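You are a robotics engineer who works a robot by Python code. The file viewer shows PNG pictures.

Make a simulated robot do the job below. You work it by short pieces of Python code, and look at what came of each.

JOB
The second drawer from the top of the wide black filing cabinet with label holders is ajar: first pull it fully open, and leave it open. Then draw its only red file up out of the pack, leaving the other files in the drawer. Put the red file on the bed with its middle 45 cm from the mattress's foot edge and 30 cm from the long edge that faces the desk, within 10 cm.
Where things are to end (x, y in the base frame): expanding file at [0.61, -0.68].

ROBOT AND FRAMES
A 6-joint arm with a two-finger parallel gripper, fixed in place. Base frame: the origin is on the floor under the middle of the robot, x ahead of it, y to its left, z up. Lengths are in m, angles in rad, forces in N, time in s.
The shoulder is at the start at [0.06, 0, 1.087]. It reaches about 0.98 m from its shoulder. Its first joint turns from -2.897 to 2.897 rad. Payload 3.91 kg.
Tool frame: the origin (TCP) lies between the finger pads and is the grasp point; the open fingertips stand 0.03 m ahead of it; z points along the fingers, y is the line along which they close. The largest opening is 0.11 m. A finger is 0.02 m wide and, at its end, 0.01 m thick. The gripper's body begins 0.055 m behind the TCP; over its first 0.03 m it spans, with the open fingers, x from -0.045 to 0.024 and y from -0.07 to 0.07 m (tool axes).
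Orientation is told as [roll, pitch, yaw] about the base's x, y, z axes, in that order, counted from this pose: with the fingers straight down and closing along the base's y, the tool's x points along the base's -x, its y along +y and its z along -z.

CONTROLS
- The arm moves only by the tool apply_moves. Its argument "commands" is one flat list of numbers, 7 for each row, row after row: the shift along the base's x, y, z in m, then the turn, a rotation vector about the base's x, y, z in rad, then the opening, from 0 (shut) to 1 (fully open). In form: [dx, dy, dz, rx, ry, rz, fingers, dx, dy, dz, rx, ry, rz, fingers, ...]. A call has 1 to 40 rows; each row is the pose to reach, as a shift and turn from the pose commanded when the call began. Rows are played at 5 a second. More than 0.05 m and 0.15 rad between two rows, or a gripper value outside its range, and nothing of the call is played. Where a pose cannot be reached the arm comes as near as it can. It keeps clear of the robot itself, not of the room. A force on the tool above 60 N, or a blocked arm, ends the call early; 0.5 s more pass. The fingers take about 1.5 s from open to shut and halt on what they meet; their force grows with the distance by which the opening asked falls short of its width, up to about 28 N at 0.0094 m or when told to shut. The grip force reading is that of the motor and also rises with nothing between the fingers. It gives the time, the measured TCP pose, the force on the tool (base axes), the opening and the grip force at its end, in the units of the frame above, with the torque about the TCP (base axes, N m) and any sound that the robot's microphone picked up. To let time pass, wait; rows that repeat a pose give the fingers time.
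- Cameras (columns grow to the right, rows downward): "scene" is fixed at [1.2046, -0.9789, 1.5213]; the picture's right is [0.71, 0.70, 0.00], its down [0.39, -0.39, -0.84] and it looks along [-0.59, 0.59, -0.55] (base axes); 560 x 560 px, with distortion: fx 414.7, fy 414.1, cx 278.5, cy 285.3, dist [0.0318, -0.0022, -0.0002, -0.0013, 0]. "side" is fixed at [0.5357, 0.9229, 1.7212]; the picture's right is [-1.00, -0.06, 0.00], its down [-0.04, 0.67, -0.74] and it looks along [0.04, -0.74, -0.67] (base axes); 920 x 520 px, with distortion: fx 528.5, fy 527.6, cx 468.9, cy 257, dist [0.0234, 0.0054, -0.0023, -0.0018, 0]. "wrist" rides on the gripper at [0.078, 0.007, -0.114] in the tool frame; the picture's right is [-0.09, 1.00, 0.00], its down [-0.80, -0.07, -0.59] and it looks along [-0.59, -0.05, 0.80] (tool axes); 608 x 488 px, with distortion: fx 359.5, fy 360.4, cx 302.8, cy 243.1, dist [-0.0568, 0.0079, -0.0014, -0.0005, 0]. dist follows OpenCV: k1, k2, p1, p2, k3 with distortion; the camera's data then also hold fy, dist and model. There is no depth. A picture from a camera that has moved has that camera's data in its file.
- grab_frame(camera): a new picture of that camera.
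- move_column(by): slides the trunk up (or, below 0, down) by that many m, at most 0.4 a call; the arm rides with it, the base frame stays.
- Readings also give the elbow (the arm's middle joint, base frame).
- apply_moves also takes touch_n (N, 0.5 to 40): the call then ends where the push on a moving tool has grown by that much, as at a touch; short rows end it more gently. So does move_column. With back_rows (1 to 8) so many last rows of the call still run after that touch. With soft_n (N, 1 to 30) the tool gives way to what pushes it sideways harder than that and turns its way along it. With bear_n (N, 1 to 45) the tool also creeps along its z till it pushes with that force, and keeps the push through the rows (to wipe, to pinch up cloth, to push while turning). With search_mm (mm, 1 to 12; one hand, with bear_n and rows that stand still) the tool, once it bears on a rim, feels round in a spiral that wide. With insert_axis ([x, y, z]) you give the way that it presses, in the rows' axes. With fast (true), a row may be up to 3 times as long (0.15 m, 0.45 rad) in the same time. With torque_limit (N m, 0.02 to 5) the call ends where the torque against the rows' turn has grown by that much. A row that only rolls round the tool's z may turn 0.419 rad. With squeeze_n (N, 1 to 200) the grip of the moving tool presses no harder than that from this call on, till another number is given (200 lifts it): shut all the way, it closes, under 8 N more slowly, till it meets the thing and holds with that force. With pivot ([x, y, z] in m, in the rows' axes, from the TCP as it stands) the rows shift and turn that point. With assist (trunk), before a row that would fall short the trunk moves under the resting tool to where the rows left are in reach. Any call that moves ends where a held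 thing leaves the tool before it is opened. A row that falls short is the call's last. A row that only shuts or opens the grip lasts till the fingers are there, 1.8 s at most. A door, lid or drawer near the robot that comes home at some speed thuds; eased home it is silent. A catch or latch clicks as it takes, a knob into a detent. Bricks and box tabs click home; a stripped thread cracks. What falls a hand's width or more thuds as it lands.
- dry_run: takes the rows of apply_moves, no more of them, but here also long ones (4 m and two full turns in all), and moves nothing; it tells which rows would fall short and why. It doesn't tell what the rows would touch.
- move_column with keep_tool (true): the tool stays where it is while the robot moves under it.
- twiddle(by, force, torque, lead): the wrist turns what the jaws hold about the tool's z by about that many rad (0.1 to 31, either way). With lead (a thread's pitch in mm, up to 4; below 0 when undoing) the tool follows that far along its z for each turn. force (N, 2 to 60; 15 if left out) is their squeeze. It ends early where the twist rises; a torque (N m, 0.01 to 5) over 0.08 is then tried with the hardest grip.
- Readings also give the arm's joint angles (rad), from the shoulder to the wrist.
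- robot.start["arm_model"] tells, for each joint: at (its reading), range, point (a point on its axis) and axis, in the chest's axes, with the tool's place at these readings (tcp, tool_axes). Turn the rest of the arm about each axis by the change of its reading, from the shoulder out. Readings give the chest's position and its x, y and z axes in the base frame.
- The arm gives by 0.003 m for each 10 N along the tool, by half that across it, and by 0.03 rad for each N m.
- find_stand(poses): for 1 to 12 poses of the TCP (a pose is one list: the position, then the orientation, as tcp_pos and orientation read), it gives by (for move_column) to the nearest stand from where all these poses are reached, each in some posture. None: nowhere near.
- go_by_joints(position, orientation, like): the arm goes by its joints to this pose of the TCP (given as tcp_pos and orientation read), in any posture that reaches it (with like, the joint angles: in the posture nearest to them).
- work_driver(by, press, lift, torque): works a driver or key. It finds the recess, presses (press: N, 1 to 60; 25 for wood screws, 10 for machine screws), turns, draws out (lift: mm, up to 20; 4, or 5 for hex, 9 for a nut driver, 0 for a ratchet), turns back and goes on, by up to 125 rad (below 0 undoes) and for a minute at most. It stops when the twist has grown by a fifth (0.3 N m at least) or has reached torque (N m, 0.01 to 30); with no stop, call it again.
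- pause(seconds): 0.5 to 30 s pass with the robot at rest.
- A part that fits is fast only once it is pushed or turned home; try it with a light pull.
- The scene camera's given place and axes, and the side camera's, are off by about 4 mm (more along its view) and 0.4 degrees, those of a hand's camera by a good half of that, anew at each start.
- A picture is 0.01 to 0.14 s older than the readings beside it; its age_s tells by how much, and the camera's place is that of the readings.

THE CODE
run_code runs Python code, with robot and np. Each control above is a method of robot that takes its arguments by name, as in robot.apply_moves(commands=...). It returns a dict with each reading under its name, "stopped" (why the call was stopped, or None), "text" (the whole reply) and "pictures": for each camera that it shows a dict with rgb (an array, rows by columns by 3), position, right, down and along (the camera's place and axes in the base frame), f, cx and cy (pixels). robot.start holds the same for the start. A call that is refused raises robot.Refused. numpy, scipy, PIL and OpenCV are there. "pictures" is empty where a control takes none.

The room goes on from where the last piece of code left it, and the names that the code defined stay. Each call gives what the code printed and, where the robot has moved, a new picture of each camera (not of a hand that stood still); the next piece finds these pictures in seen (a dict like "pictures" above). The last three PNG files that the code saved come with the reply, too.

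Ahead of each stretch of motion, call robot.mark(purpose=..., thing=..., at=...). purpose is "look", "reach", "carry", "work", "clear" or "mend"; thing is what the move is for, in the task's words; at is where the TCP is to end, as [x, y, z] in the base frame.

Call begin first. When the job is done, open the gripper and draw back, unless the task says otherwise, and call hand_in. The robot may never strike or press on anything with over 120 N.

Request:
begin()

```text
The code runs in /workdir/runs/start0.
time_s: 0.0
tcp_pos: [0.4319, -0.0736, 1.0471]
orientation: [-0.001, 0.002, 0.0]
wrist_force: [0.6, 0.4, 0.0]
torque: [0.0, 0.01, 0.04]
opening: 0.1099
finger_force: 0.0
joint angles: [0.195, 0.131, 0.0, 2.224, 0.0, 0.787, -0.195]
elbow: [0.1457, -0.0167, 1.4797]
trunk travel left (down, up): [-0.512, 0.098]
chest position: [-0.0001, 0.0001, 1.0949]
chest axes: [[1.0, 0.0, -0.0001], [0.0, 1.0, 0.0], [0.0001, 0.0, 1.0]]
at 0 s; pictures: scene, wrist, side
```

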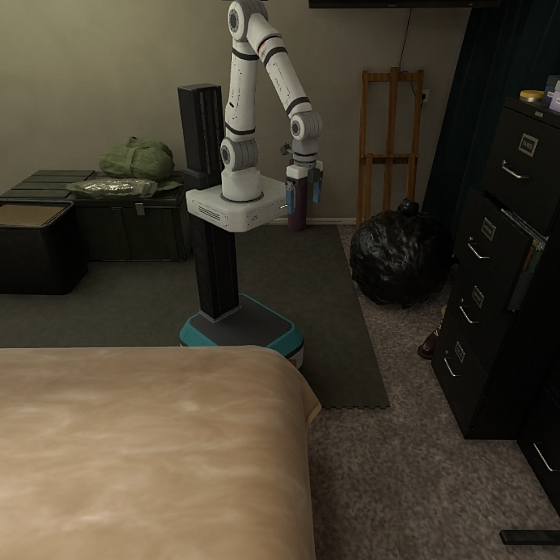

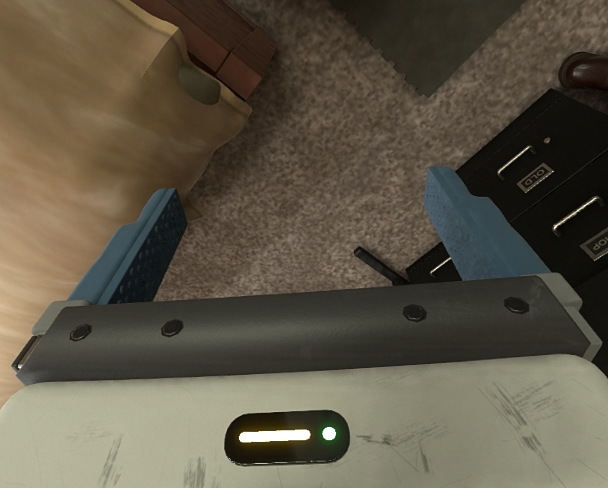

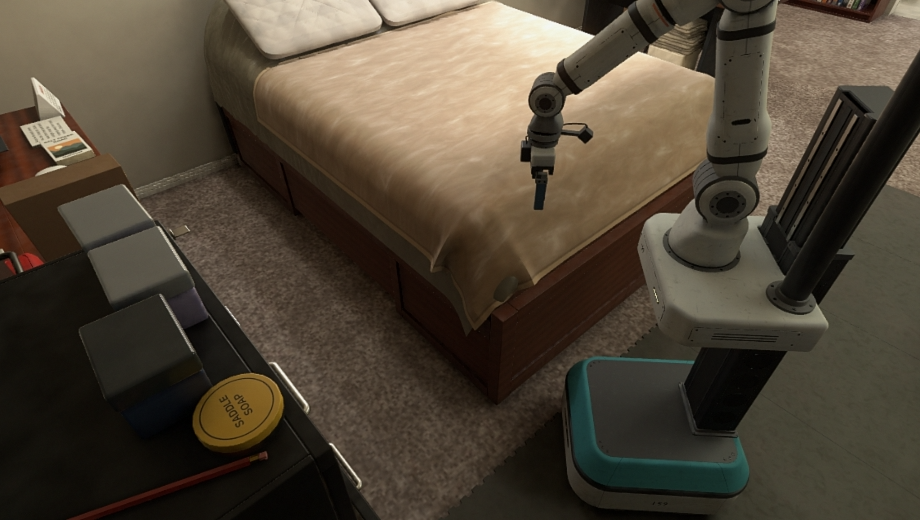

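```python
import cv2, json
from PIL import Image
s=robot.start
print({k:v for k,v in s.items() if k not in('pictures',)})
for c,p in s['pictures'].items():
    print(c,{k:v for k,v in p.items() if k!='rgb'})
def crop(p,box,sc,name,g=1.0):
    im=p['rgb'] if isinstance(p,dict) else p
    x0,y0,x1,y1=box
    a=im[y0:y1,x0:x1].astype(float)/255
    a=(a**g*255).astype(np.uint8)
    a=cv2.resize(a,None,fx=sc,fy=sc,interpolation=cv2.INTER_CUBIC)
    Image.fromarray(a).save(name)
P0=s['pictures']
crop(P0['scene'],(420,80,560,340),5,'a.png',0.5)
crop(P0['wrist'],(400,60,608,300),4,'b.png',0.5)
crop(P0['side'],(100,180,420,520),3,'c.png',0.6)
```

```text
{'stopped': None, 'text': 'time_s: 0.0\ntcp_pos: [0.4319, -0.0736, 1.0471]\norientation: [-0.001, 0.002, 0.0]\nwrist_force: [0.6, 0.4, 0.0]\ntorque: [0.0, 0.01, 0.04]\nopening: 0.1099\nfinger_force: 0.0\njoint angles: [0.195, 0.131, 0.0, 2.224, 0.0, 0.787, -0.195]\nelbow: [0.1457, -0.0167, 1.4797]\ntrunk travel left (down, up): [-0.512, 0.098]\nchest position: [-0.0001, 0.0001, 1.0949]\nchest axes: [[1.0, 0.0, -0.0001], [0.0, 1.0, 0.0], [0.0001, 0.0, 1.0]]', 'time_s': 0.0, 'tcp_pos': [0.4319, -0.0736, 1.0471], 'orientation': [-0.001, 0.002, 0.0], 'wrist_force': [0.6, 0.4, 0.0], 'torque': [0.0, 0.01, 0.04], 'opening': 0.1099, 'finger_force': 0.0, 'joint angles': [0.195, 0.131, 0.0, 2.224, 0.0, 0.787, -0.195], 'elbow': [0.1457, -0.0167, 1.4797], 'trunk travel left (down, up)': [-0.512, 0.098], 'chest position': [-0.0001, 0.0001, 1.0949], 'chest axes': [[1.0, 0.0, -0.0001], [0.0, 1.0, 0.0], [0.0001, 0.0, 1.0]], 'arm_model': {'at': [0.19513, 0.1316, 0.0, 2.22285, 0.0, 0.78732, -0.19513], 'range': [[-2.86234, 2.86234], [-1.46608, 2.05949], [0.0, 0.0], [0.03491, 2.56563], [-2.86234, 2.86234], [-2.00713, 2.00713], [-3.00197, 3.00197]],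 'point': [[0.0599, 0.0, -0.1688], [0.0599, 0.0, -0.0088], [0.0754, -0.0031, 0.1101], [0.1481, -0.0175, 0.3827], [0.2566, -0.0389, 0.326], [0.4315, -0.0735, 0.1484], [0.4315, -0.0735, 0.0784]], 'axis': [[0.0001, 0.0, -1.0], [0.1939, 0.981, 0.0], [0.0, 0.0, 0.0], [0.1939, 0.981, 0.0], [0.695, -0.1373, -0.7058], [0.1939, 0.981, 0.0], [0.0, 0.0, -1.0]], 'slides': [False, False, False, False, False, False, False], 'tcp': [0.4315, -0.0734, -0.0566], 'tool_axes': [[-1.0, -0.0001, 0.0], [-0.0001, 1.0, 0.0], [0.0, 0.0, -1.0]]}}
scene {'position': array([ 1.2046, -0.9789,  1.5213]), 'right': array([0.7102, 0.704 , 0.    ]), 'down': array([ 0.3854, -0.3888, -0.8368]), 'along': array([-0.5891,  0.5943, -0.5474]), 'f': 414.7, 'cx': 278.5, 'cy': 285.3, 'fy': 414.1, 'dist': array([ 0.0318, -0.0022, -0.0002, -0.0013,  0.    ]), 'model': 'radial', 'age_s': 0.104}
wrist {'position': array([ 0.3547, -0.0655,  1.1619]), 'right': array([0.088 , 0.9961, 0.0023]), 'down': array([ 0.8021, -0.0723,  0.5929]), 'along': array([ 0.5907, -0.0504, -0.8053]), 'f': 359.5, 'cx': 302.8, 'cy': 243.1, 'fy': 360.4, 'dist': array([-0.0568,  0.0079, -0.0014, -0.0005,  0.    ]), 'model': 'radial', 'age_s': 0.102}
side {'position': array([0.5357, 0.9229, 1.7212]), 'right': array([-0.9983, -0.0576,  0.    ]), 'down': array([-0.0388,  0.6735, -0.7381]), 'along': array([ 0.0425, -0.7369, -0.6746]), 'f': 528.5, 'cx': 468.9, 'cy': 257.0, 'fy': 527.6, 'dist': array([ 0.0234,  0.0054, -0.0023, -0.0018,  0.    ]), 'model': 'radial', 'age_s': 0.077}
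at 0 s; pictures: a.png, b.png, c.png
```

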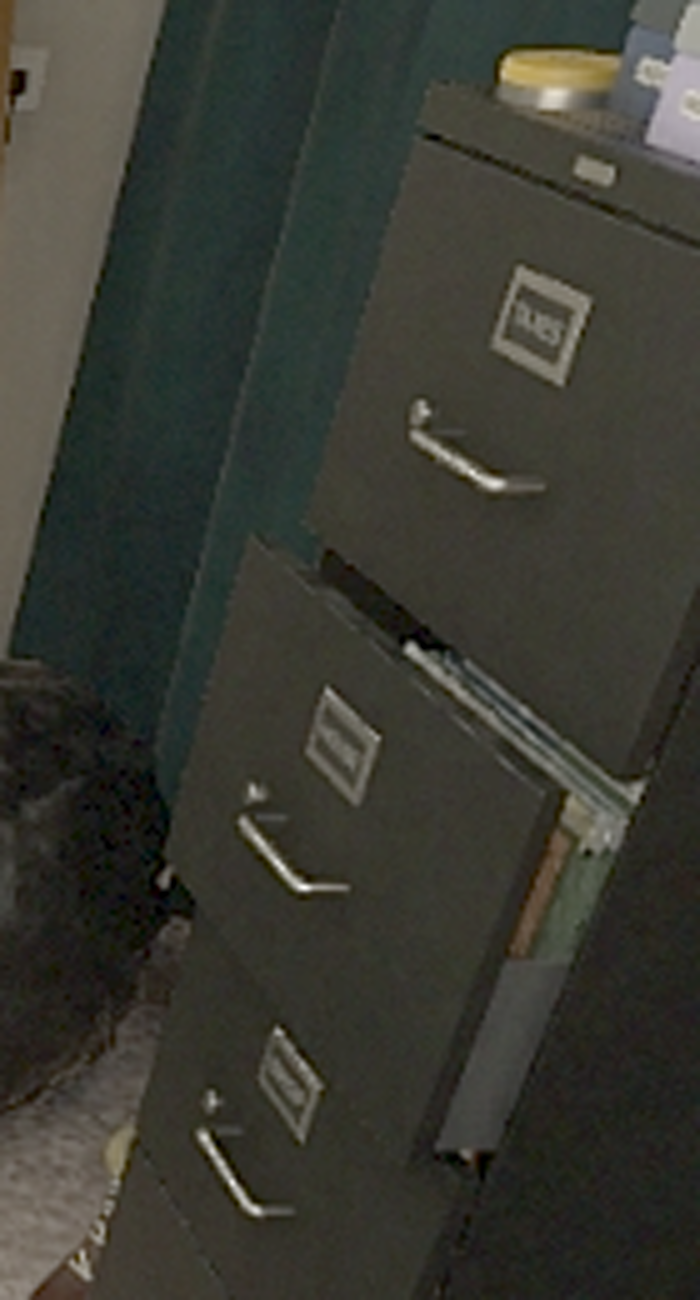

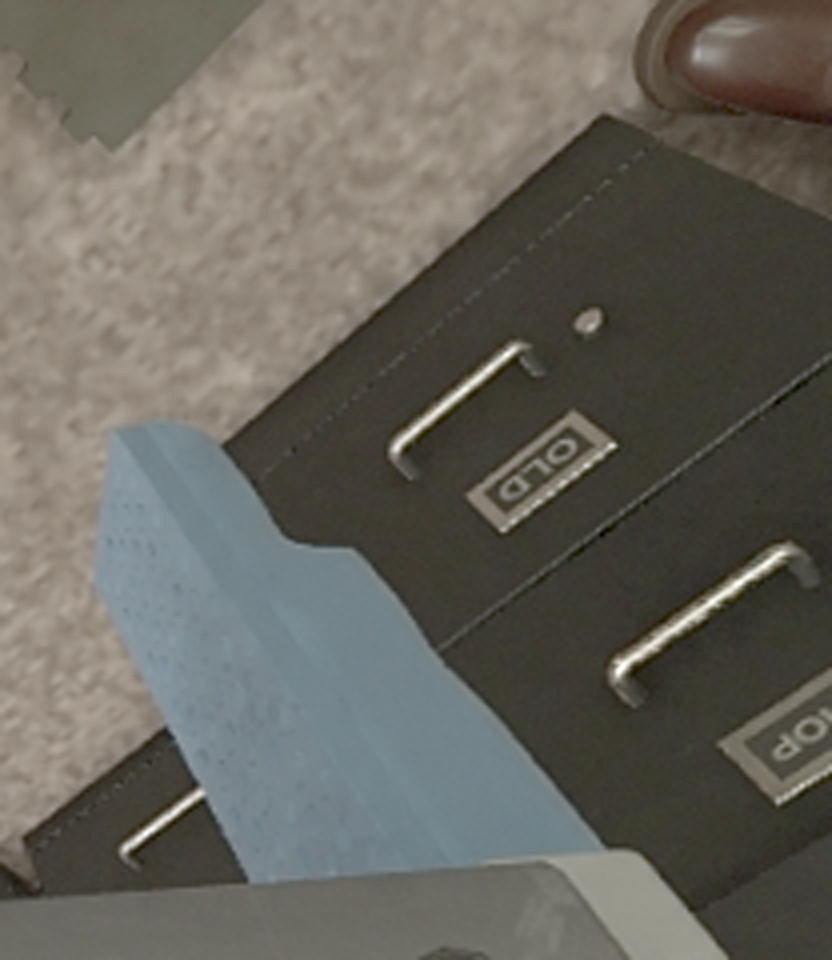

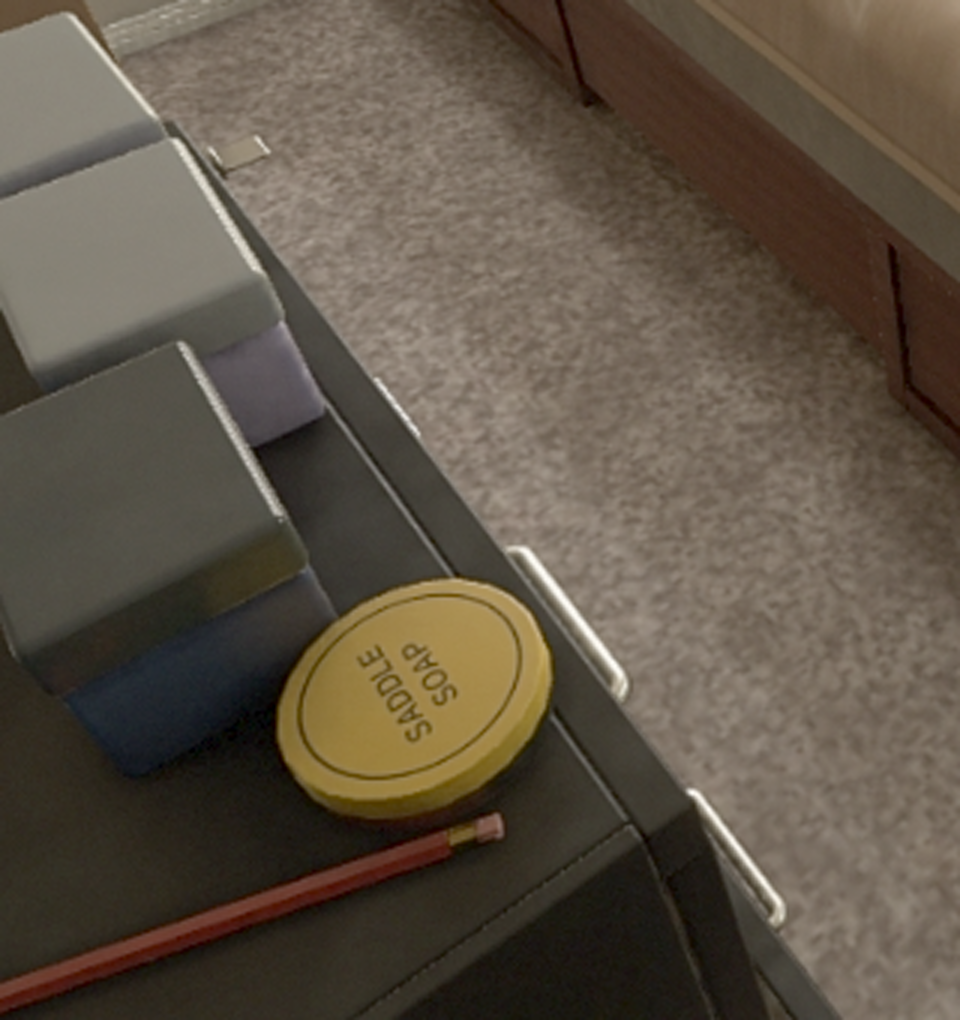

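```python
def ray(p,uv):
    K=np.array([[p['f'],0,p['cx']],[0,p.get('fy',p['f']),p['cy']],[0,0,1]])
    n=cv2.undistortPoints(np.array([[uv]],float),K,np.array(p['dist'],float))[0,0]
    d=n[0]*np.array(p['right'])+n[1]*np.array(p['down'])+np.array(p['along'])
    return np.array(p['position']),d/np.linalg.norm(d)
def proj(p,X):
    X=np.atleast_2d(X)-p['position']
    c=np.stack([X@p['right'],X@p['down'],X@p['along']],1)
    K=np.array([[p['f'],0,p['cx']],[0,p.get('fy',p['f']),p['cy']],[0,0,1]])
    return cv2.projectPoints(c,np.zeros(3),np.zeros(3),K,np.array(p['dist'],float))[0][:,0]
def tri(*rs):
    A=np.zeros((3,3));b=np.zeros(3)
    for o,d in rs:
        M=np.eye(3)-np.outer(d,d);A+=M;b+=M@o
    X=np.linalg.solve(A,b)
    return X,[float(np.linalg.norm(np.cross(X-o,d))) for o,d in rs]
def onz(r,z):
    o,d=r;return o+d*(z-o[2])/d[2]
def onpl(r,p0,n):
    o,d=r;return o+d*((np.array(p0)-o)@n)/(d@n)
def cp(org,sc,uv): return (org[0]+(uv[0]+.5)/sc-.5,org[1]+(uv[1]+.5)/sc-.5)
np.set_printoptions(precision=4,suppress=True)
S=lambda uv:ray(P0['scene'],cp((420,80),5,uv))
W=lambda uv:ray(P0['wrist'],cp((400,60),4,uv))
D=lambda uv:ray(P0['side'],cp((100,180),3,uv))
print('3rd',tri(S((203,1133)),W((788,550))),tri(S((255,1212)),W((616,672))))
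for nm,(l,r) in dict(top=((415,432),(497,487)),sec=((243,820),(303,888))).items():
  for n2,(a,b) in dict(A=((622,685),(520,552)),B=((778,912),(695,795))).items():
    print(nm,n2,tri(S(l),D(a)),tri(S(r),D(b)))
print('floor corner',onz(W((605,115)),0), onz(W((225,440)),0))
print('scene floor',onz(ray(P0['scene'],(431,364)),0),onz(ray(P0['scene'],(465,438)),0),onz(ray(P0['scene'],(517,439)),0))
crop(P0['scene'],(400,280,560,560),4,'a.png',0.5)
crop(P0['scene'],(0,0,560,560),2,'b.png',0.6)
crop(P0['side'],(0,0,920,520),2,'c.png',0.7)
```

```text
3rd (array([0.7627, 0.5216, 0.519 ]), [0.0006032127390837924, 0.0006032127390836793]) (array([0.836 , 0.4537, 0.5161]), [0.0007678086940493418, 0.0007678086940493133])
top A (array([0.7658, 0.5444, 1.0891]), [0.009623131678910943, 0.0096231316789109]) (array([0.8396, 0.4745, 1.0858]), [0.006566620327883664, 0.006566620327883667])
top B (array([0.7096, 0.6354, 1.0573]), [0.018865231880750087, 0.018865231880750084]) (array([0.7741, 0.5804, 1.0446]), [0.031181988456842495, 0.031181988456842495])
sec A (array([0.8138, 0.4002, 0.8656]), [0.04760100770467345, 0.047601007704673286]) (array([0.893 , 0.318 , 0.8791]), [0.05406827089770947, 0.05406827089770936])
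sec B (array([0.7407, 0.5129, 0.7988]), [0.011730692965459956, 0.011730692965459902]) (array([0.8111, 0.4438, 0.7968]), [0.008314533847460634, 0.008314533847460535])
floor corner [0.6785 0.6913 0.    ] [0.9357 0.4287 0.    ]
scene floor [0.6529 0.6995 0.    ] [0.9703 0.3873 0.    ] [1.1263 0.5385 0.    ]
at 0 s; pictures: a.png, b.png, c.png
```

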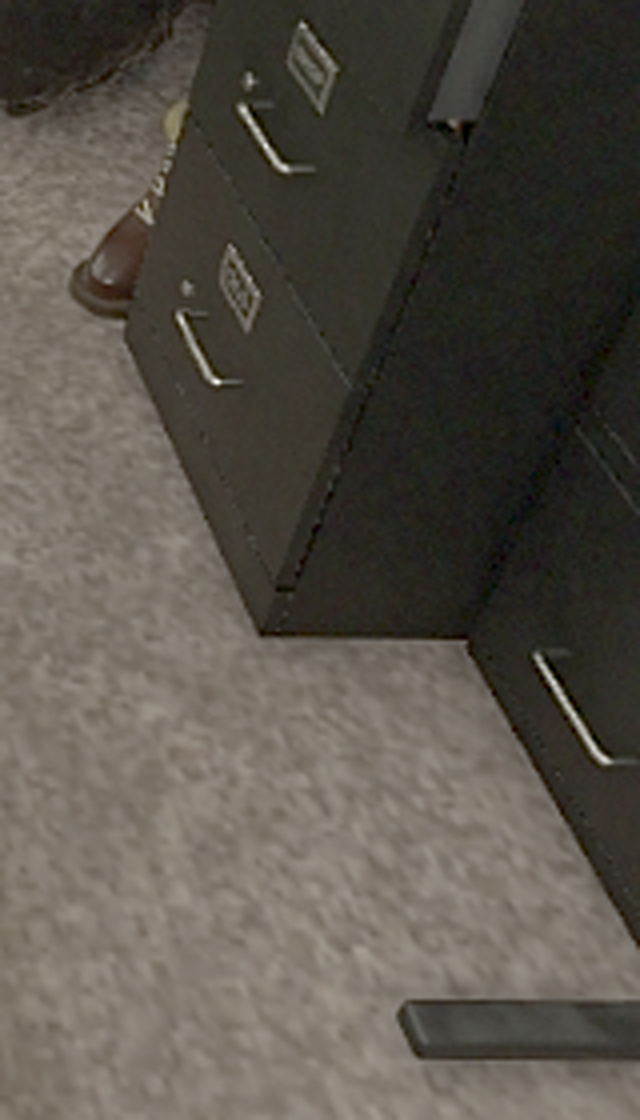

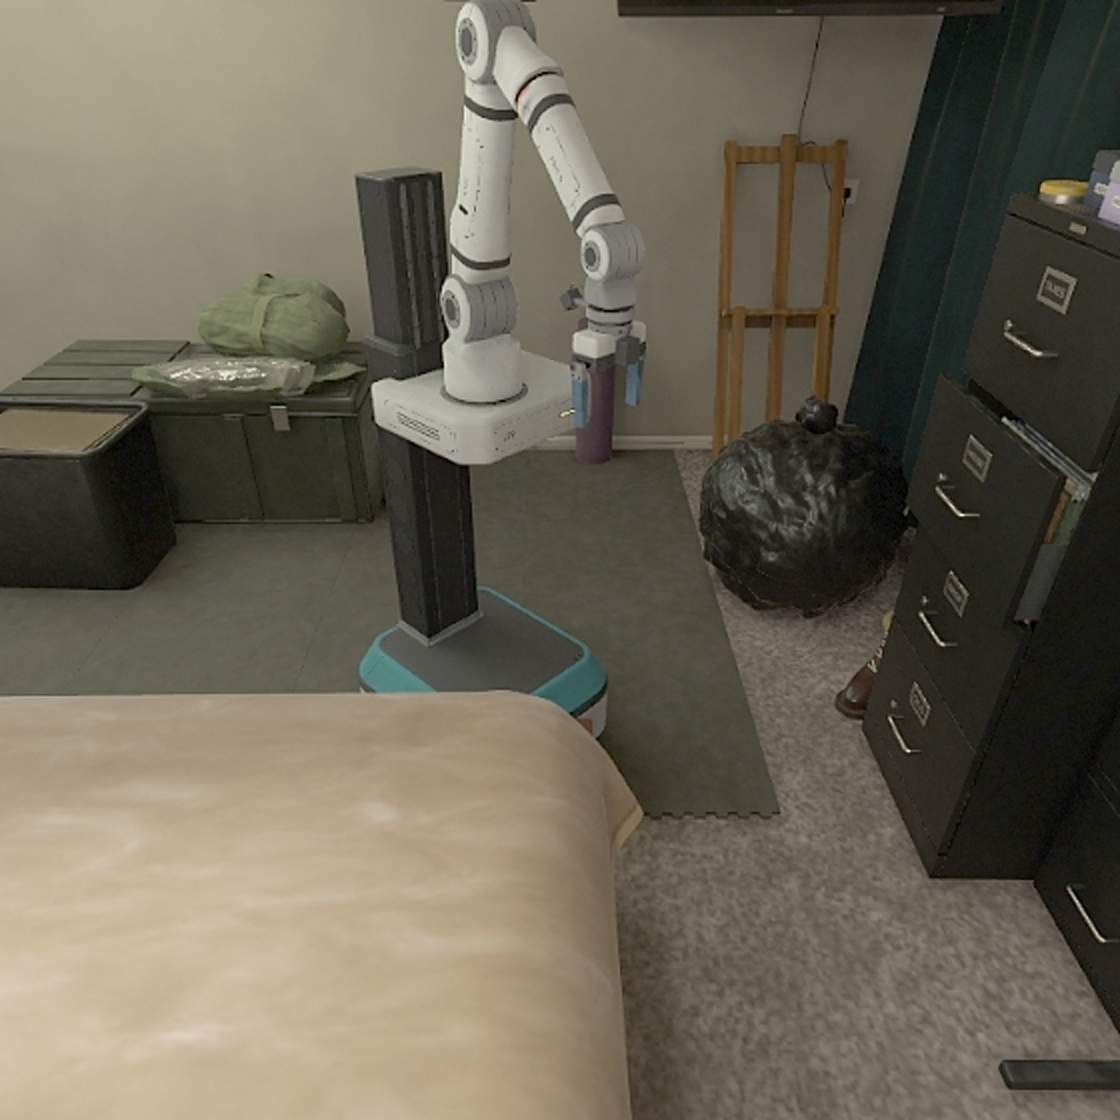

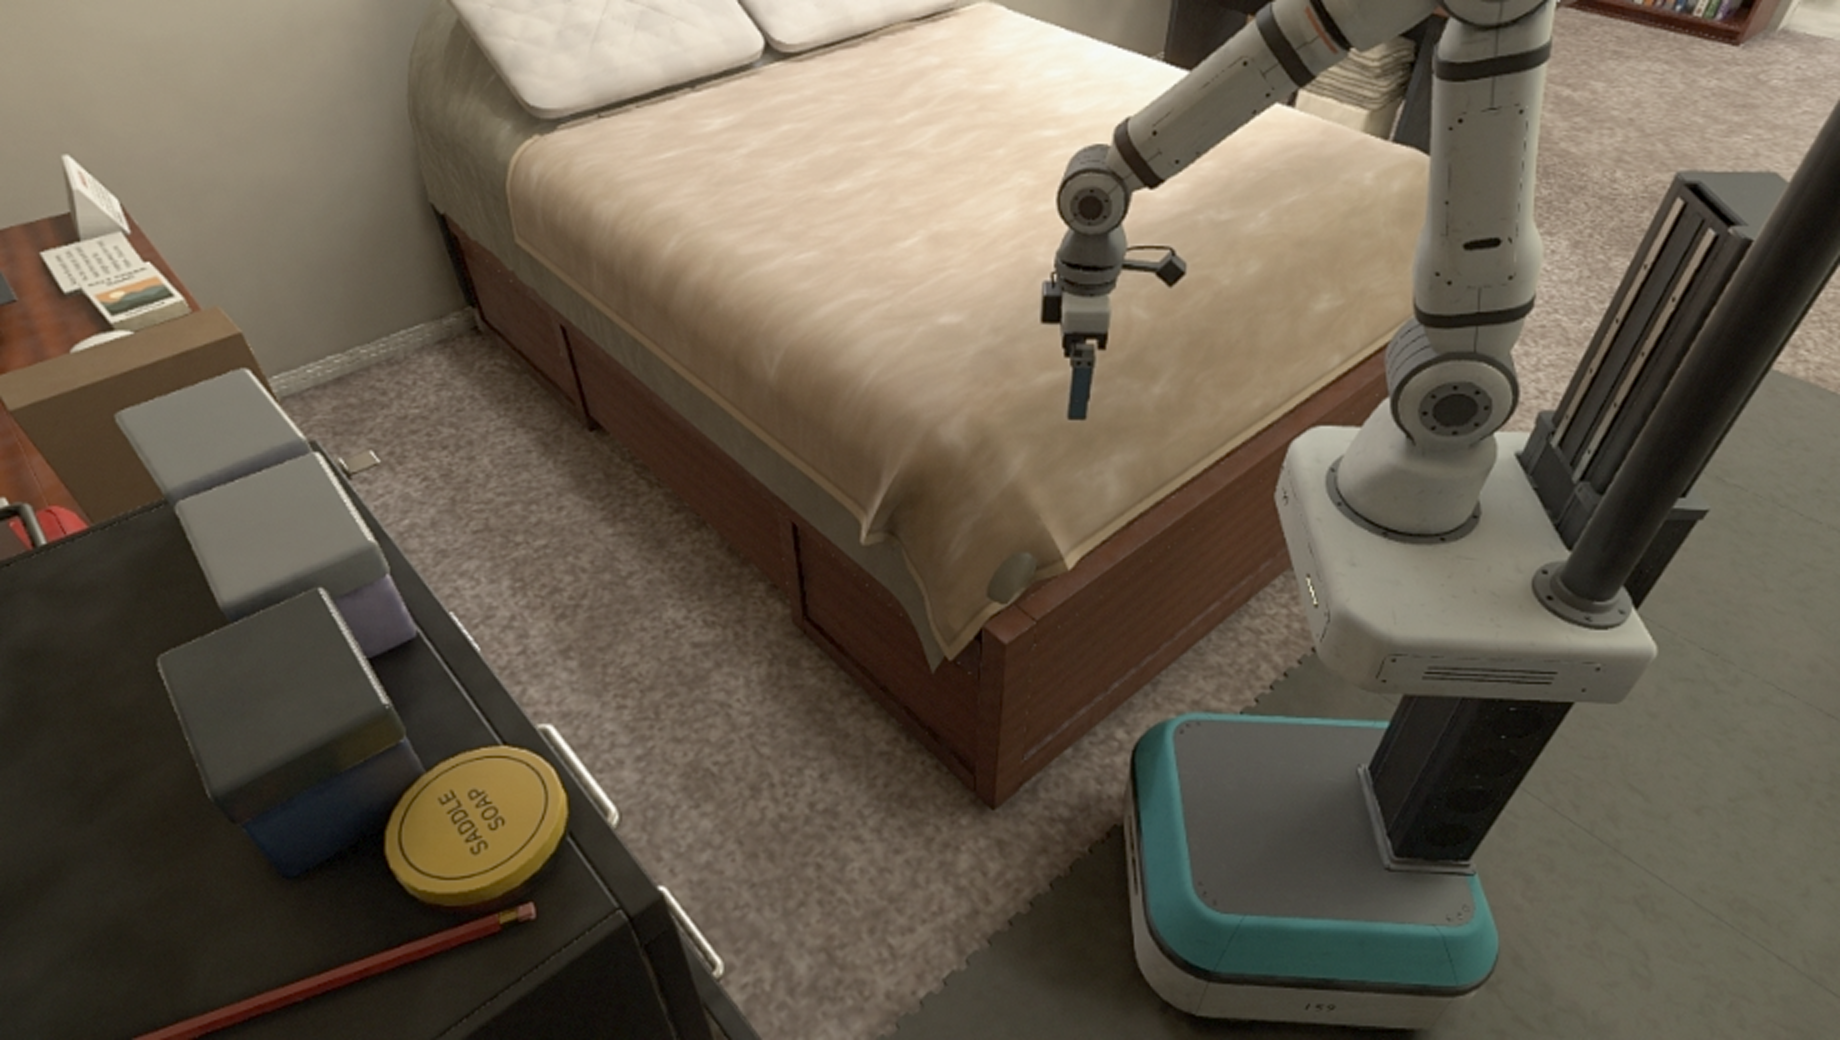

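```python
from scipy.spatial.transform import Rotation as Rot, Slerp
R0=np.diag([-1.,1,-1])
def Rof(o): return Rot.from_euler('xyz',o).as_matrix()@R0
def ori(R): return Rot.from_matrix(R@R0.T).as_euler('xyz')
def Rtool(az,th):
    # fingers point at azimuth az, th below level; closing line in the upright plane
    z=np.array([np.cos(az)*np.cos(th),np.sin(az)*np.cos(th),-np.sin(th)])
    y=np.array([np.cos(az)*np.sin(th),np.sin(az)*np.sin(th),np.cos(th)])
    return np.stack([np.cross(y,z),y,z],1)
last=robot.start
def cur(): return np.array(last['tcp_pos']),Rof(last['orientation'])
def rows_of(poses,base=None):
    p0,Rr=base or cur(); out=[]
    for p,R,g in poses:
        out+=list(np.array(p)-p0)+list(Rot.from_matrix(R@Rr.T).as_rotvec())+[float(g)]
    return [float(x) for x in out]
az=np.radians(45); n=np.array([np.cos(az),np.sin(az),0]); t=np.array([n[1],-n[0],0])
H=np.array([0.77,0.465,0.80])
for th in (30,40,45,50):
    R=Rtool(az,np.radians(th)); g=H-0.012*R[:,2]
    ps=[(g-0.1*R[:,2],R,.4),(g,R,.4)]+[(g-n*d,R,.4) for d in (.2,.3,.4,.45,.5,.55,.6)]
    print(th,robot.dry_run(commands=rows_of(ps))['text'])
# fingertips in the fixed cameras
p,R=cur()
tips=[p+R@np.array([0,s*0.06,0.03]) for s in(-1,1)]
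for c in P0: print(c,proj(P0[c],tips))
crop(P0['scene'],(270,130,340,225),10,'a.png',0.7)
crop(P0['side'],(505,110,605,220),9,'b.png',0.7)
```

```text
30 would fall short: row 7, 8, 9 (row 7: joint 3 at its end (1 is at the shoulder); short by 0.016 m and 0.0 rad; no clear posture reaches the last pose from here; it does with the tool turned by [0.087, 0.087, 0.227] rad about the base axes; with assist the robot looks for a place from which the rows are in reach)
40 would fall short: row 7, 8, 9 (row 7: joint 3 at its end (1 is at the shoulder); short by 0.022 m and 0.0 rad; no clear posture reaches the last pose from here; it does with the tool turned by [-0.087, 0.436, 0.279] rad about the base axes; with assist the robot looks for a place from which the rows are in reach)
45 would fall short: row 7, 8, 9 (row 7: joint 3 at its end (1 is at the shoulder); short by 0.02 m and 0.0 rad; no clear posture reaches the last pose from here; it does with the tool turned by [-0.07, 0.454, 0.262] rad about the base axes; with assist the robot looks for a place from which the rows are in reach)
50 would fall short: row 7, 8, 9 (row 7: joint 3 at its end (1 is at the shoulder); short by 0.014 m and 0.0 rad; no clear posture reaches the last pose from here; it does with the tool turned by [-0.07, 0.471, 0.244] rad about the base axes; with assist the robot looks for a place from which the rows are in reach)
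scene [[294.0488 216.5531]
 [320.0763 205.4915]]
wrist [[170.4539 201.9462]
 [432.5186 180.8855]]
side [[538.5609 177.4962]
 [540.6851 208.312 ]]
at 0 s; pictures: scene, wrist, side, a.png, b.png
```

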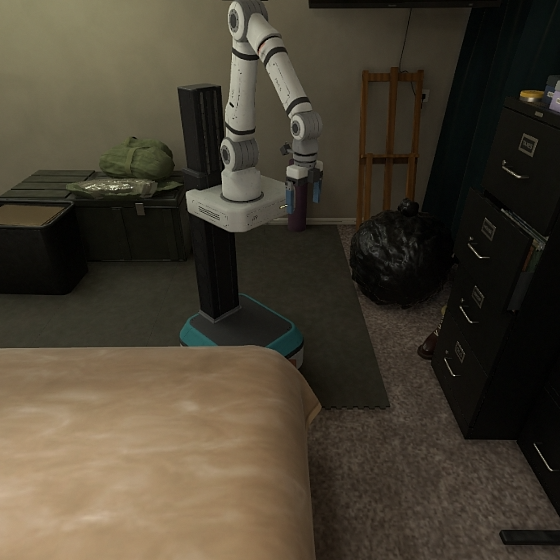

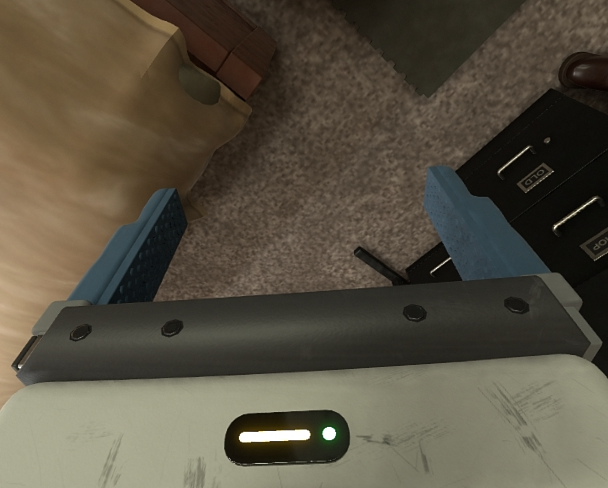

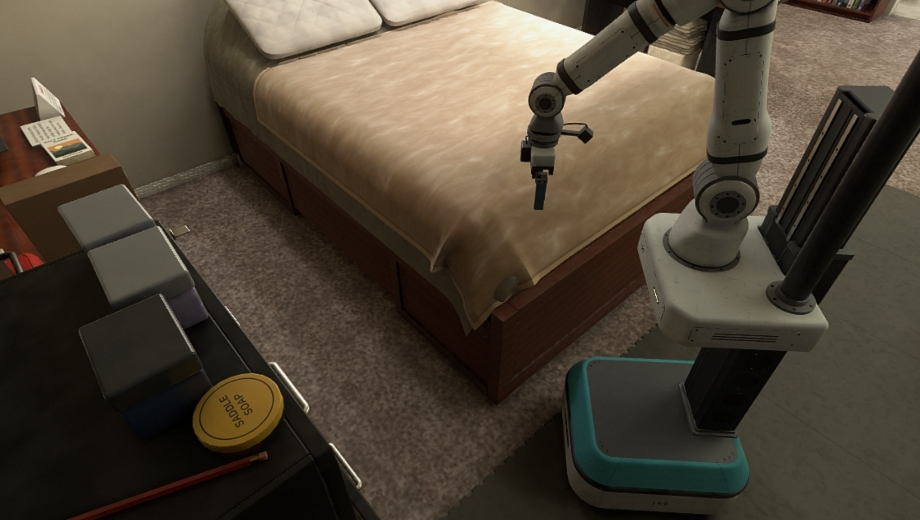

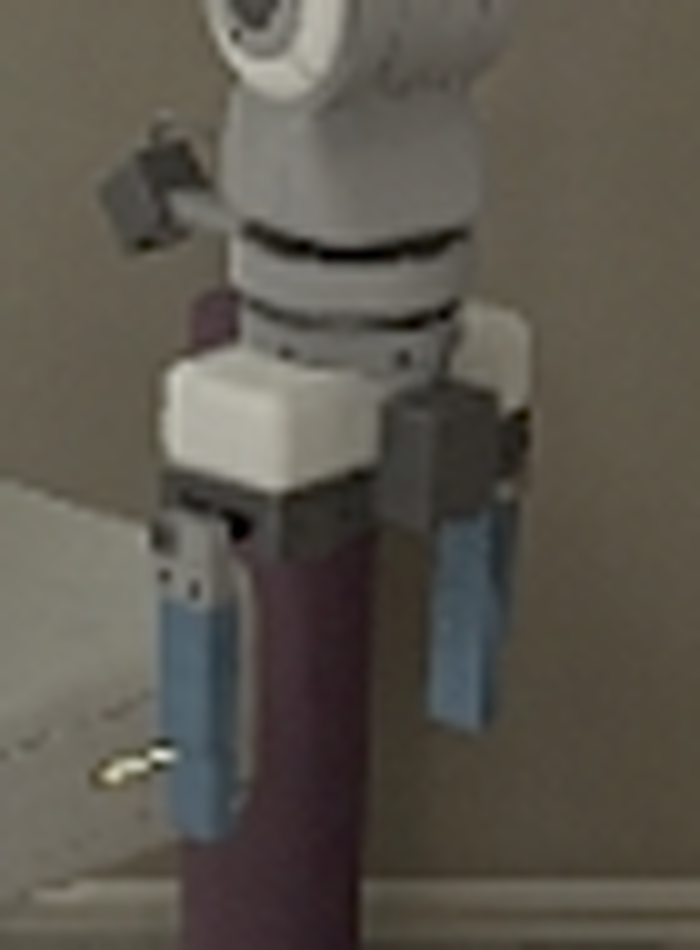

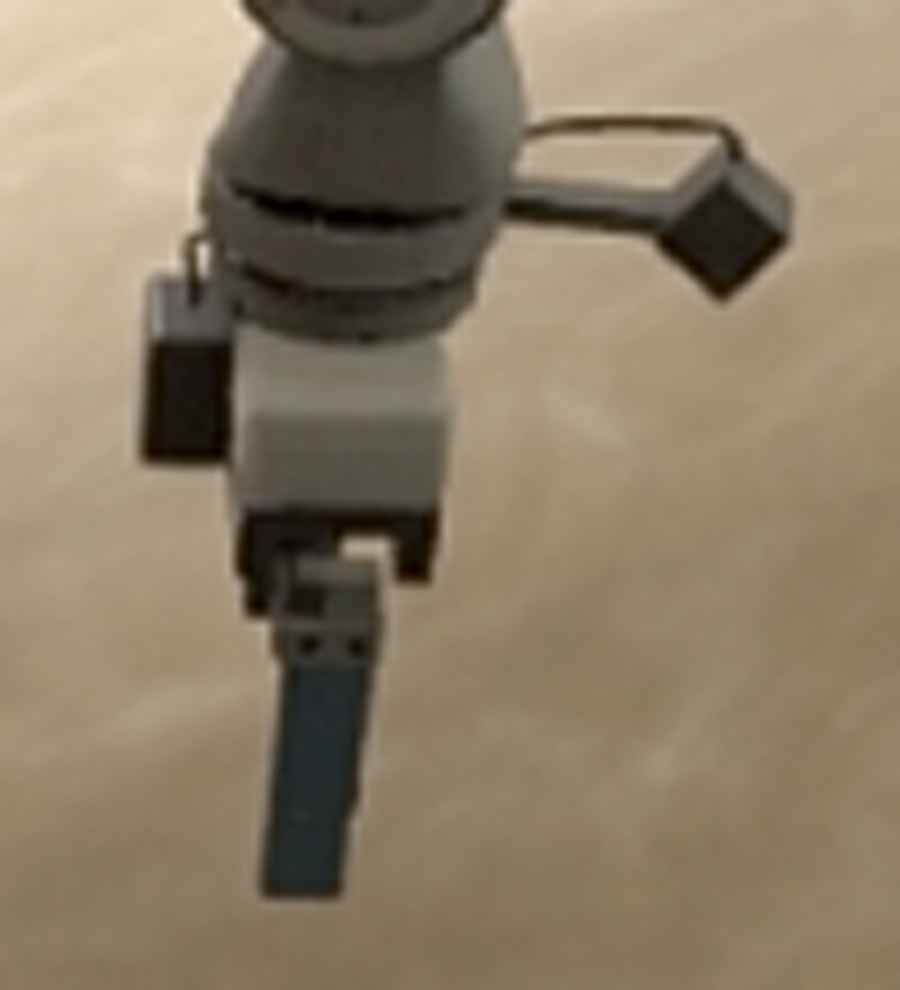

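```python
from scipy.optimize import least_squares
def adj(p,v):
    q=dict(p);Rm=Rot.from_rotvec(v[:3]).as_matrix()
    for k in('right','down','along'): q[k]=Rm@np.array(p[k])
    q['position']=np.array(p['position'])+v[3:6];return q
cS=lambda uv:cp((420,80),5,uv); cW=lambda uv:cp((400,60),4,uv); cD=lambda uv:cp((100,180),3,uv); cS2=lambda uv:cp((400,280),4,uv)
p,R=cur()
known=[('scene',p+R@[0,-.06,.03],cp((270,130),10,(203,828))),('scene',p+R@[0,.06,.03],cp((270,130),10,(462,718))),
       ('side',p+R@[0,.065,.03],cp((505,110),9,(303,897)))]
# handles: (level from top, side, camera, pixel)
hob=[(0,-1,'scene',cS((415,432))),(0,1,'scene',cS((497,487))),(1,-1,'scene',cS((243,820))),(1,1,'scene',cS((303,888))),
(2,-1,'scene',cS((203,1133))),(2,1,'scene',cS((255,1212))),(3,-1,'scene',cS2((180,316))),(3,1,'scene',cS2((216,382))),
(2,-1,'wrist',cW((788,550))),(2,1,'wrist',cW((616,672))),(3,-1,'wrist',cW((520,347))),(3,1,'wrist',cW((394,452))),
(0,-1,'side',cD((622,685))),(0,1,'side',cD((520,552))),(1,-1,'side',cD((778,912))),(1,1,'side',cD((695,795)))]
def res(x):
    V={'scene':x[0:6],'side':x[6:12],'wrist':x[12:18]}
    C={c:adj(P0[c],V[c]) for c in V}
    cx_,cy_,z0,dz,a,w,out=x[18:]
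    nn=np.array([np.cos(a),np.sin(a),0]);tt=np.array([nn[1],-nn[0],0]);r=[]
    for c,X,uv in known: r+=list((proj(C[c],X)[0]-uv)/.6)
    for l,s_,c,uv in hob:
        X=np.array([cx_,cy_,z0-l*dz])+s_*w*tt-(l==1)*out*nn
        r+=list((proj(C[c],X)[0]-uv)/.7)
    for c in V:
        k=.6 if c=='wrist' else 1
        r+=list(V[c][:3]/(.007*k))+list(V[c][3:]/(.004*k))
    return np.array(r)
sol=least_squares(res,np.r_[np.zeros(18),.8,.49,1.09,.29,.78,.05,.05])
print(sol.x[:18].reshape(3,6),sol.x[18:],np.degrees(sol.x[22]),sol.cost)
print(np.sqrt(np.diag(np.linalg.inv(sol.jac.T@sol.jac)))[18:])
CV={'scene':sol.x[0:6],'side':sol.x[6:12]}
cx_,cy_,z0,dz,az,w,out=sol.x[18:]
n=np.array([np.cos(az),np.sin(az),0]); t=np.array([n[1],-n[0],0])
H=np.array([cx_,cy_,z0-dz])-out*n;print('H',H)
Sc=adj(P0['scene'],CV['scene'])
for a,b,z in(((497,487),(543,485),z0),((303,888),(348,888),z0-dz),((255,1212),(293,1212),z0-2*dz)):
    print('standoff',(onz(ray(Sc,cS(b)),z)-onz(ray(Sc,cS(a)),z))@n)
for th in (30,40,50):
  for dm in (.5,.55,.6):
    R=Rtool(az,np.radians(th)); g=H-0.012*R[:,2]
    print(th,dm,robot.find_stand(poses=[[float(v) for v in list(g-n*d)+list(ori(R))] for d in (0,.3,.45,dm)])['text'])
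```

```text
[[-0.0048 -0.0041 -0.0089  0.0018  0.0019 -0.0041]
 [ 0.0006  0.001  -0.0029 -0.0016  0.002   0.0018]
 [-0.0021  0.0022 -0.0011  0.0001 -0.0005 -0.0014]] [0.8135 0.5037 1.0751 0.291  0.7868 0.0509 0.0395] 45.07816354132757 10.194963396257586
[0.002  0.0028 0.0022 0.0013 0.0086 0.0005 0.0013]
H [0.7856 0.4757 0.7841]
standoff 0.029763787190034995
standoff 0.031368352180348245
standoff 0.02949601748921198
30 0.5 by: 0.0
30 0.55 by: None
30 0.6 by: None
40 0.5 by: 0.0
40 0.55 by: None
40 0.6 by: None
50 0.5 by: None
50 0.55 by: None
50 0.6 by: None
at 0 s; pictures: scene, wrist, side
```

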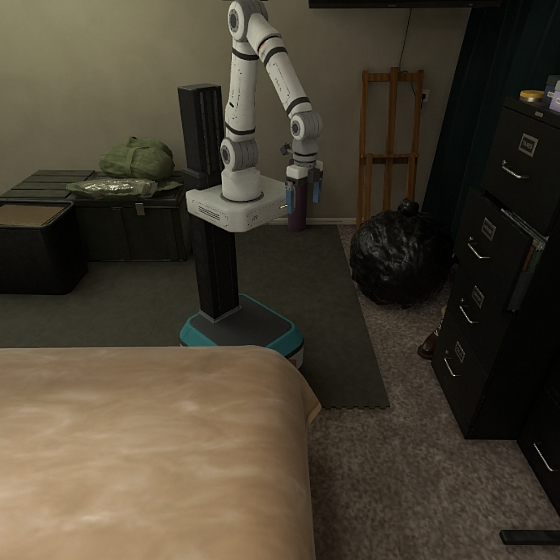

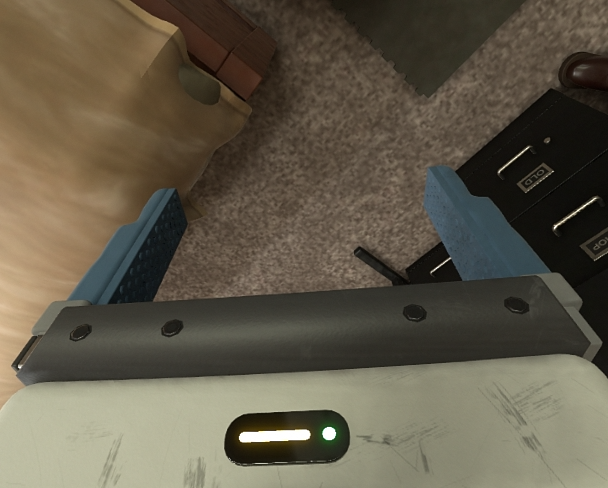

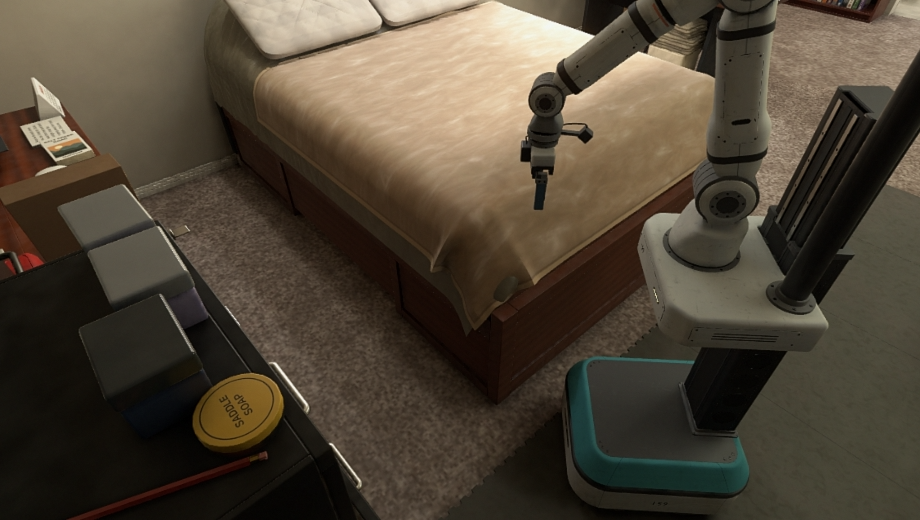

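```python
def Rlean(az,th,ph): return Rtool(az,th)@Rot.from_rotvec([0,ph,0]).as_matrix()
print(Rlean(az,.6,.3)[:,2],Rtool(az,.6)[:,2])
for th in (25,35,45):
  for ph in (0,12,20,26):
    R=Rlean(az,np.radians(th),np.radians(ph)); g=H-0.012*R[:,2]
    ds=(.2,.4,.48,.5,.52,.54,.56,.58,.6)
    ps=[(g-0.1*R[:,2],R,.4),(g,R,.4)]+[(g-n*d,R,.4) for d in ds]
    print(th,ph,robot.dry_run(commands=rows_of(ps))['text'][:150])
```

```text
[ 0.3475  0.767  -0.5394] [ 0.5828  0.5844 -0.5646]
25 0 would fall short: row 9, 10, 11 (row 9: joint 3 at its end (1 is at the shoulder); short by 0.008 m and 0.0 rad; the last pose is in reach with the tr
25 12 every row is in reach
25 20 every row is in reach
25 26 every row is in reach
35 0 would fall short: row 8, 9, 10, 11 (row 8: joint 3 at its end (1 is at the shoulder); short by 0.02 m and 0.0 rad; the last pose is in reach with the 
35 12 every row is in reach
35 20 every row is in reach
35 26 every row is in reach
45 0 would fall short: row 7, 8, 9, 10, 11 (row 7: joint 3 at its end (1 is at the shoulder); short by 0.006 m and 0.0 rad; no clear posture reaches the la
45 12 would fall short: row 11 (row 11: joint 3 at its end (1 is at the shoulder); short by 0.016 m and 0.0 rad; the last pose is in reach with the trunk mo
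45 20 every row is in reach
45 26 would fall short: row 2 (row 2: the arm is stretched; short by 0.009 m and 0.0 rad; another posture of the arm reaches the last pose; with assist the
at 0 s; pictures: scene, wrist, side
```

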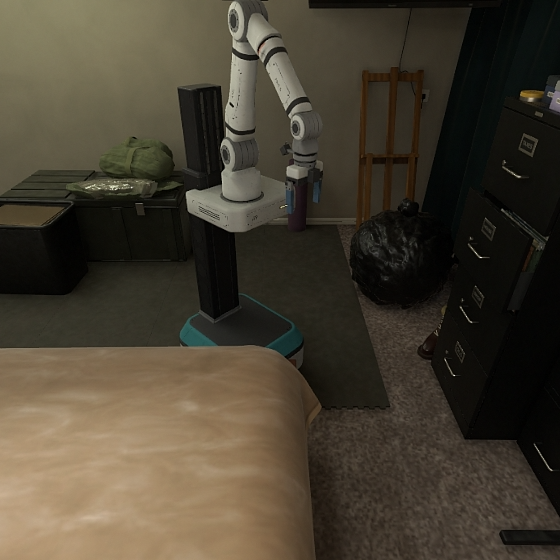

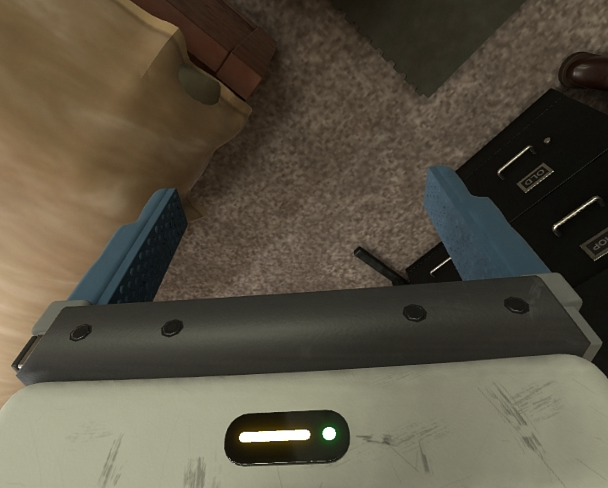

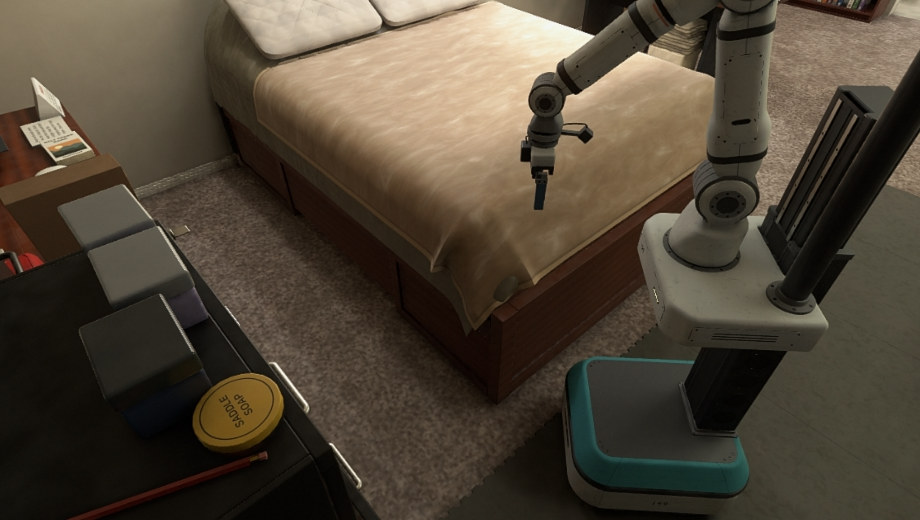

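```python
AM=robot.start['arm_model']
def fk(q,chest=None):
    chest=np.array(last['chest position']) if chest is None else chest
    Rm=np.eye(3);T=np.zeros(3);pts=[]
    for i in range(7):
        a=np.array(AM['axis'][i]);pt=np.array(AM['point'][i]);pts.append(Rm@pt+T+chest)
        Ri=Rot.from_rotvec(a*(q[i]-AM['at'][i])).as_matrix()
        T=T+Rm@(pt-Ri@pt);Rm=Rm@Ri
    return Rm@np.array(AM['tcp'])+T+chest,Rm@np.array(AM['tool_axes']).T,pts
def ik(p,R,q0,chest=None):
    idx=[0,1,3,4,5,6]
    def f(x):
        q=np.zeros(7);q[idx]=x;a,b,_=fk(q,chest)
        return np.r_[a-p,.3*Rot.from_matrix(b@R.T).as_rotvec()]
    s_=least_squares(f,np.array(q0)[idx]);q=np.zeros(7);q[idx]=s_.x;return q,np.linalg.norm(s_.fun)
def jpath(ps,step=1,q=None,chest=None):
    q=last['joint angles'] if q is None else q
    for i,(p,R,g) in enumerate(ps):
        q,e=ik(p,R,q,chest)
        if i%step==0 or i==len(ps)-1: print(i,np.round(p,3),np.round(q,2),round(e,4))
    return q
def ease(N,k=3):
    v=np.array([min(1,(i+1)/(k+.5),(N-i)/(k+.5)) for i in range(N)]);return np.cumsum(v)/v.sum()
def bez(P,u):
    P=[np.array(x,float) for x in P]
    while len(P)>1: P=[a*(1-u)+b*u for a,b in zip(P,P[1:])]
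    return P[0]
def curve(P,Ra,Rb,ga,gb,N,r0=0,r1=1,g0=0,g1=1):
    us=np.linspace(0,1,300);pts=np.array([bez(P,u) for u in us])
    L=np.r_[0,np.cumsum(np.linalg.norm(np.diff(pts,axis=0),axis=1))];L/=L[-1]
    sl=Slerp([0,1],Rot.from_matrix([Ra,Rb]));o=[]
    for s_ in ease(N):
        o.append((bez(P,np.interp(s_,L,us)),sl(np.clip((s_-r0)/(r1-r0),0,1)).as_matrix(),ga+(gb-ga)*np.clip((s_-g0)/(g1-g0),0,1)))
    return o
def go(ps,**kw):
    global last
    last=robot.apply_moves(commands=rows_of(ps),**kw);print(last['text']);return last
L3=lambda v:[round(float(x),4) for x in v]
RH=Rlean(az,np.radians(35),np.radians(12)); G=H-0.014*RH[:,2]; pre=G-0.06*RH[:,2]
p,R=cur()
ps=curve([p,pre-0.15*RH[:,2],pre],R,RH,1,.36,19,r1=.92)
jpath(ps,3)
d=robot.dry_run(commands=rows_of(ps))['text'];print(d)
if d.startswith('every'):
    robot.mark(purpose='reach',thing='handle of the second drawer from the top',at=L3(G))
    go(ps)
```

```text
0 [ 0.438 -0.065  1.044] [ 0.18  0.13  0.    2.2   0.02  0.81 -0.18] 0.0
3 [0.488 0.01  1.017] [ 0.06  0.26  0.    2.13  0.26  0.74 -0.14] 0.0
6 [0.549 0.102 0.982] [-0.07  0.43  0.    2.02  0.6   0.64 -0.18] 0.0
9 [0.609 0.194 0.945] [-0.18  0.62  0.    1.87  1.02  0.57 -0.31] 0.0
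12 [0.668 0.284 0.905] [-0.28  0.83  0.    1.68  1.45  0.55 -0.49] 0.0
15 [0.725 0.374 0.858] [-0.37  1.07  0.    1.41  1.85  0.56 -0.62] 0.0
18 [0.755 0.423 0.826] [-0.43  1.23  0.    1.17  1.8   0.51 -0.5 ] 0.0
every row is in reach
time_s: 5.0
tcp_pos: [0.7547, 0.4229, 0.8247]
orientation: [0.969, 0.12, -0.611]
wrist_force: [-0.4, -0.8, -0.1]
torque: [-0.03, 0.03, 0.0]
opening: 0.0393
finger_force: 0.1
joint angles: [-0.426, 1.244, 0.0, 1.155, 1.812, 0.515, -0.51]
elbow: [0.4151, 0.1615, 1.1788]
joints allow a turn about the tool's z of: [3.491, -2.443]
trunk travel left (down, up): [-0.512, 0.098]
chest position: [0.0002, 0.0002, 1.0949]
chest axes: [[1.0, 0.0, -0.0003], [0.0, 1.0, -0.0001], [0.0003, 0.0001, 1.0]]
at 5 s; pictures: scene, wrist, side
```

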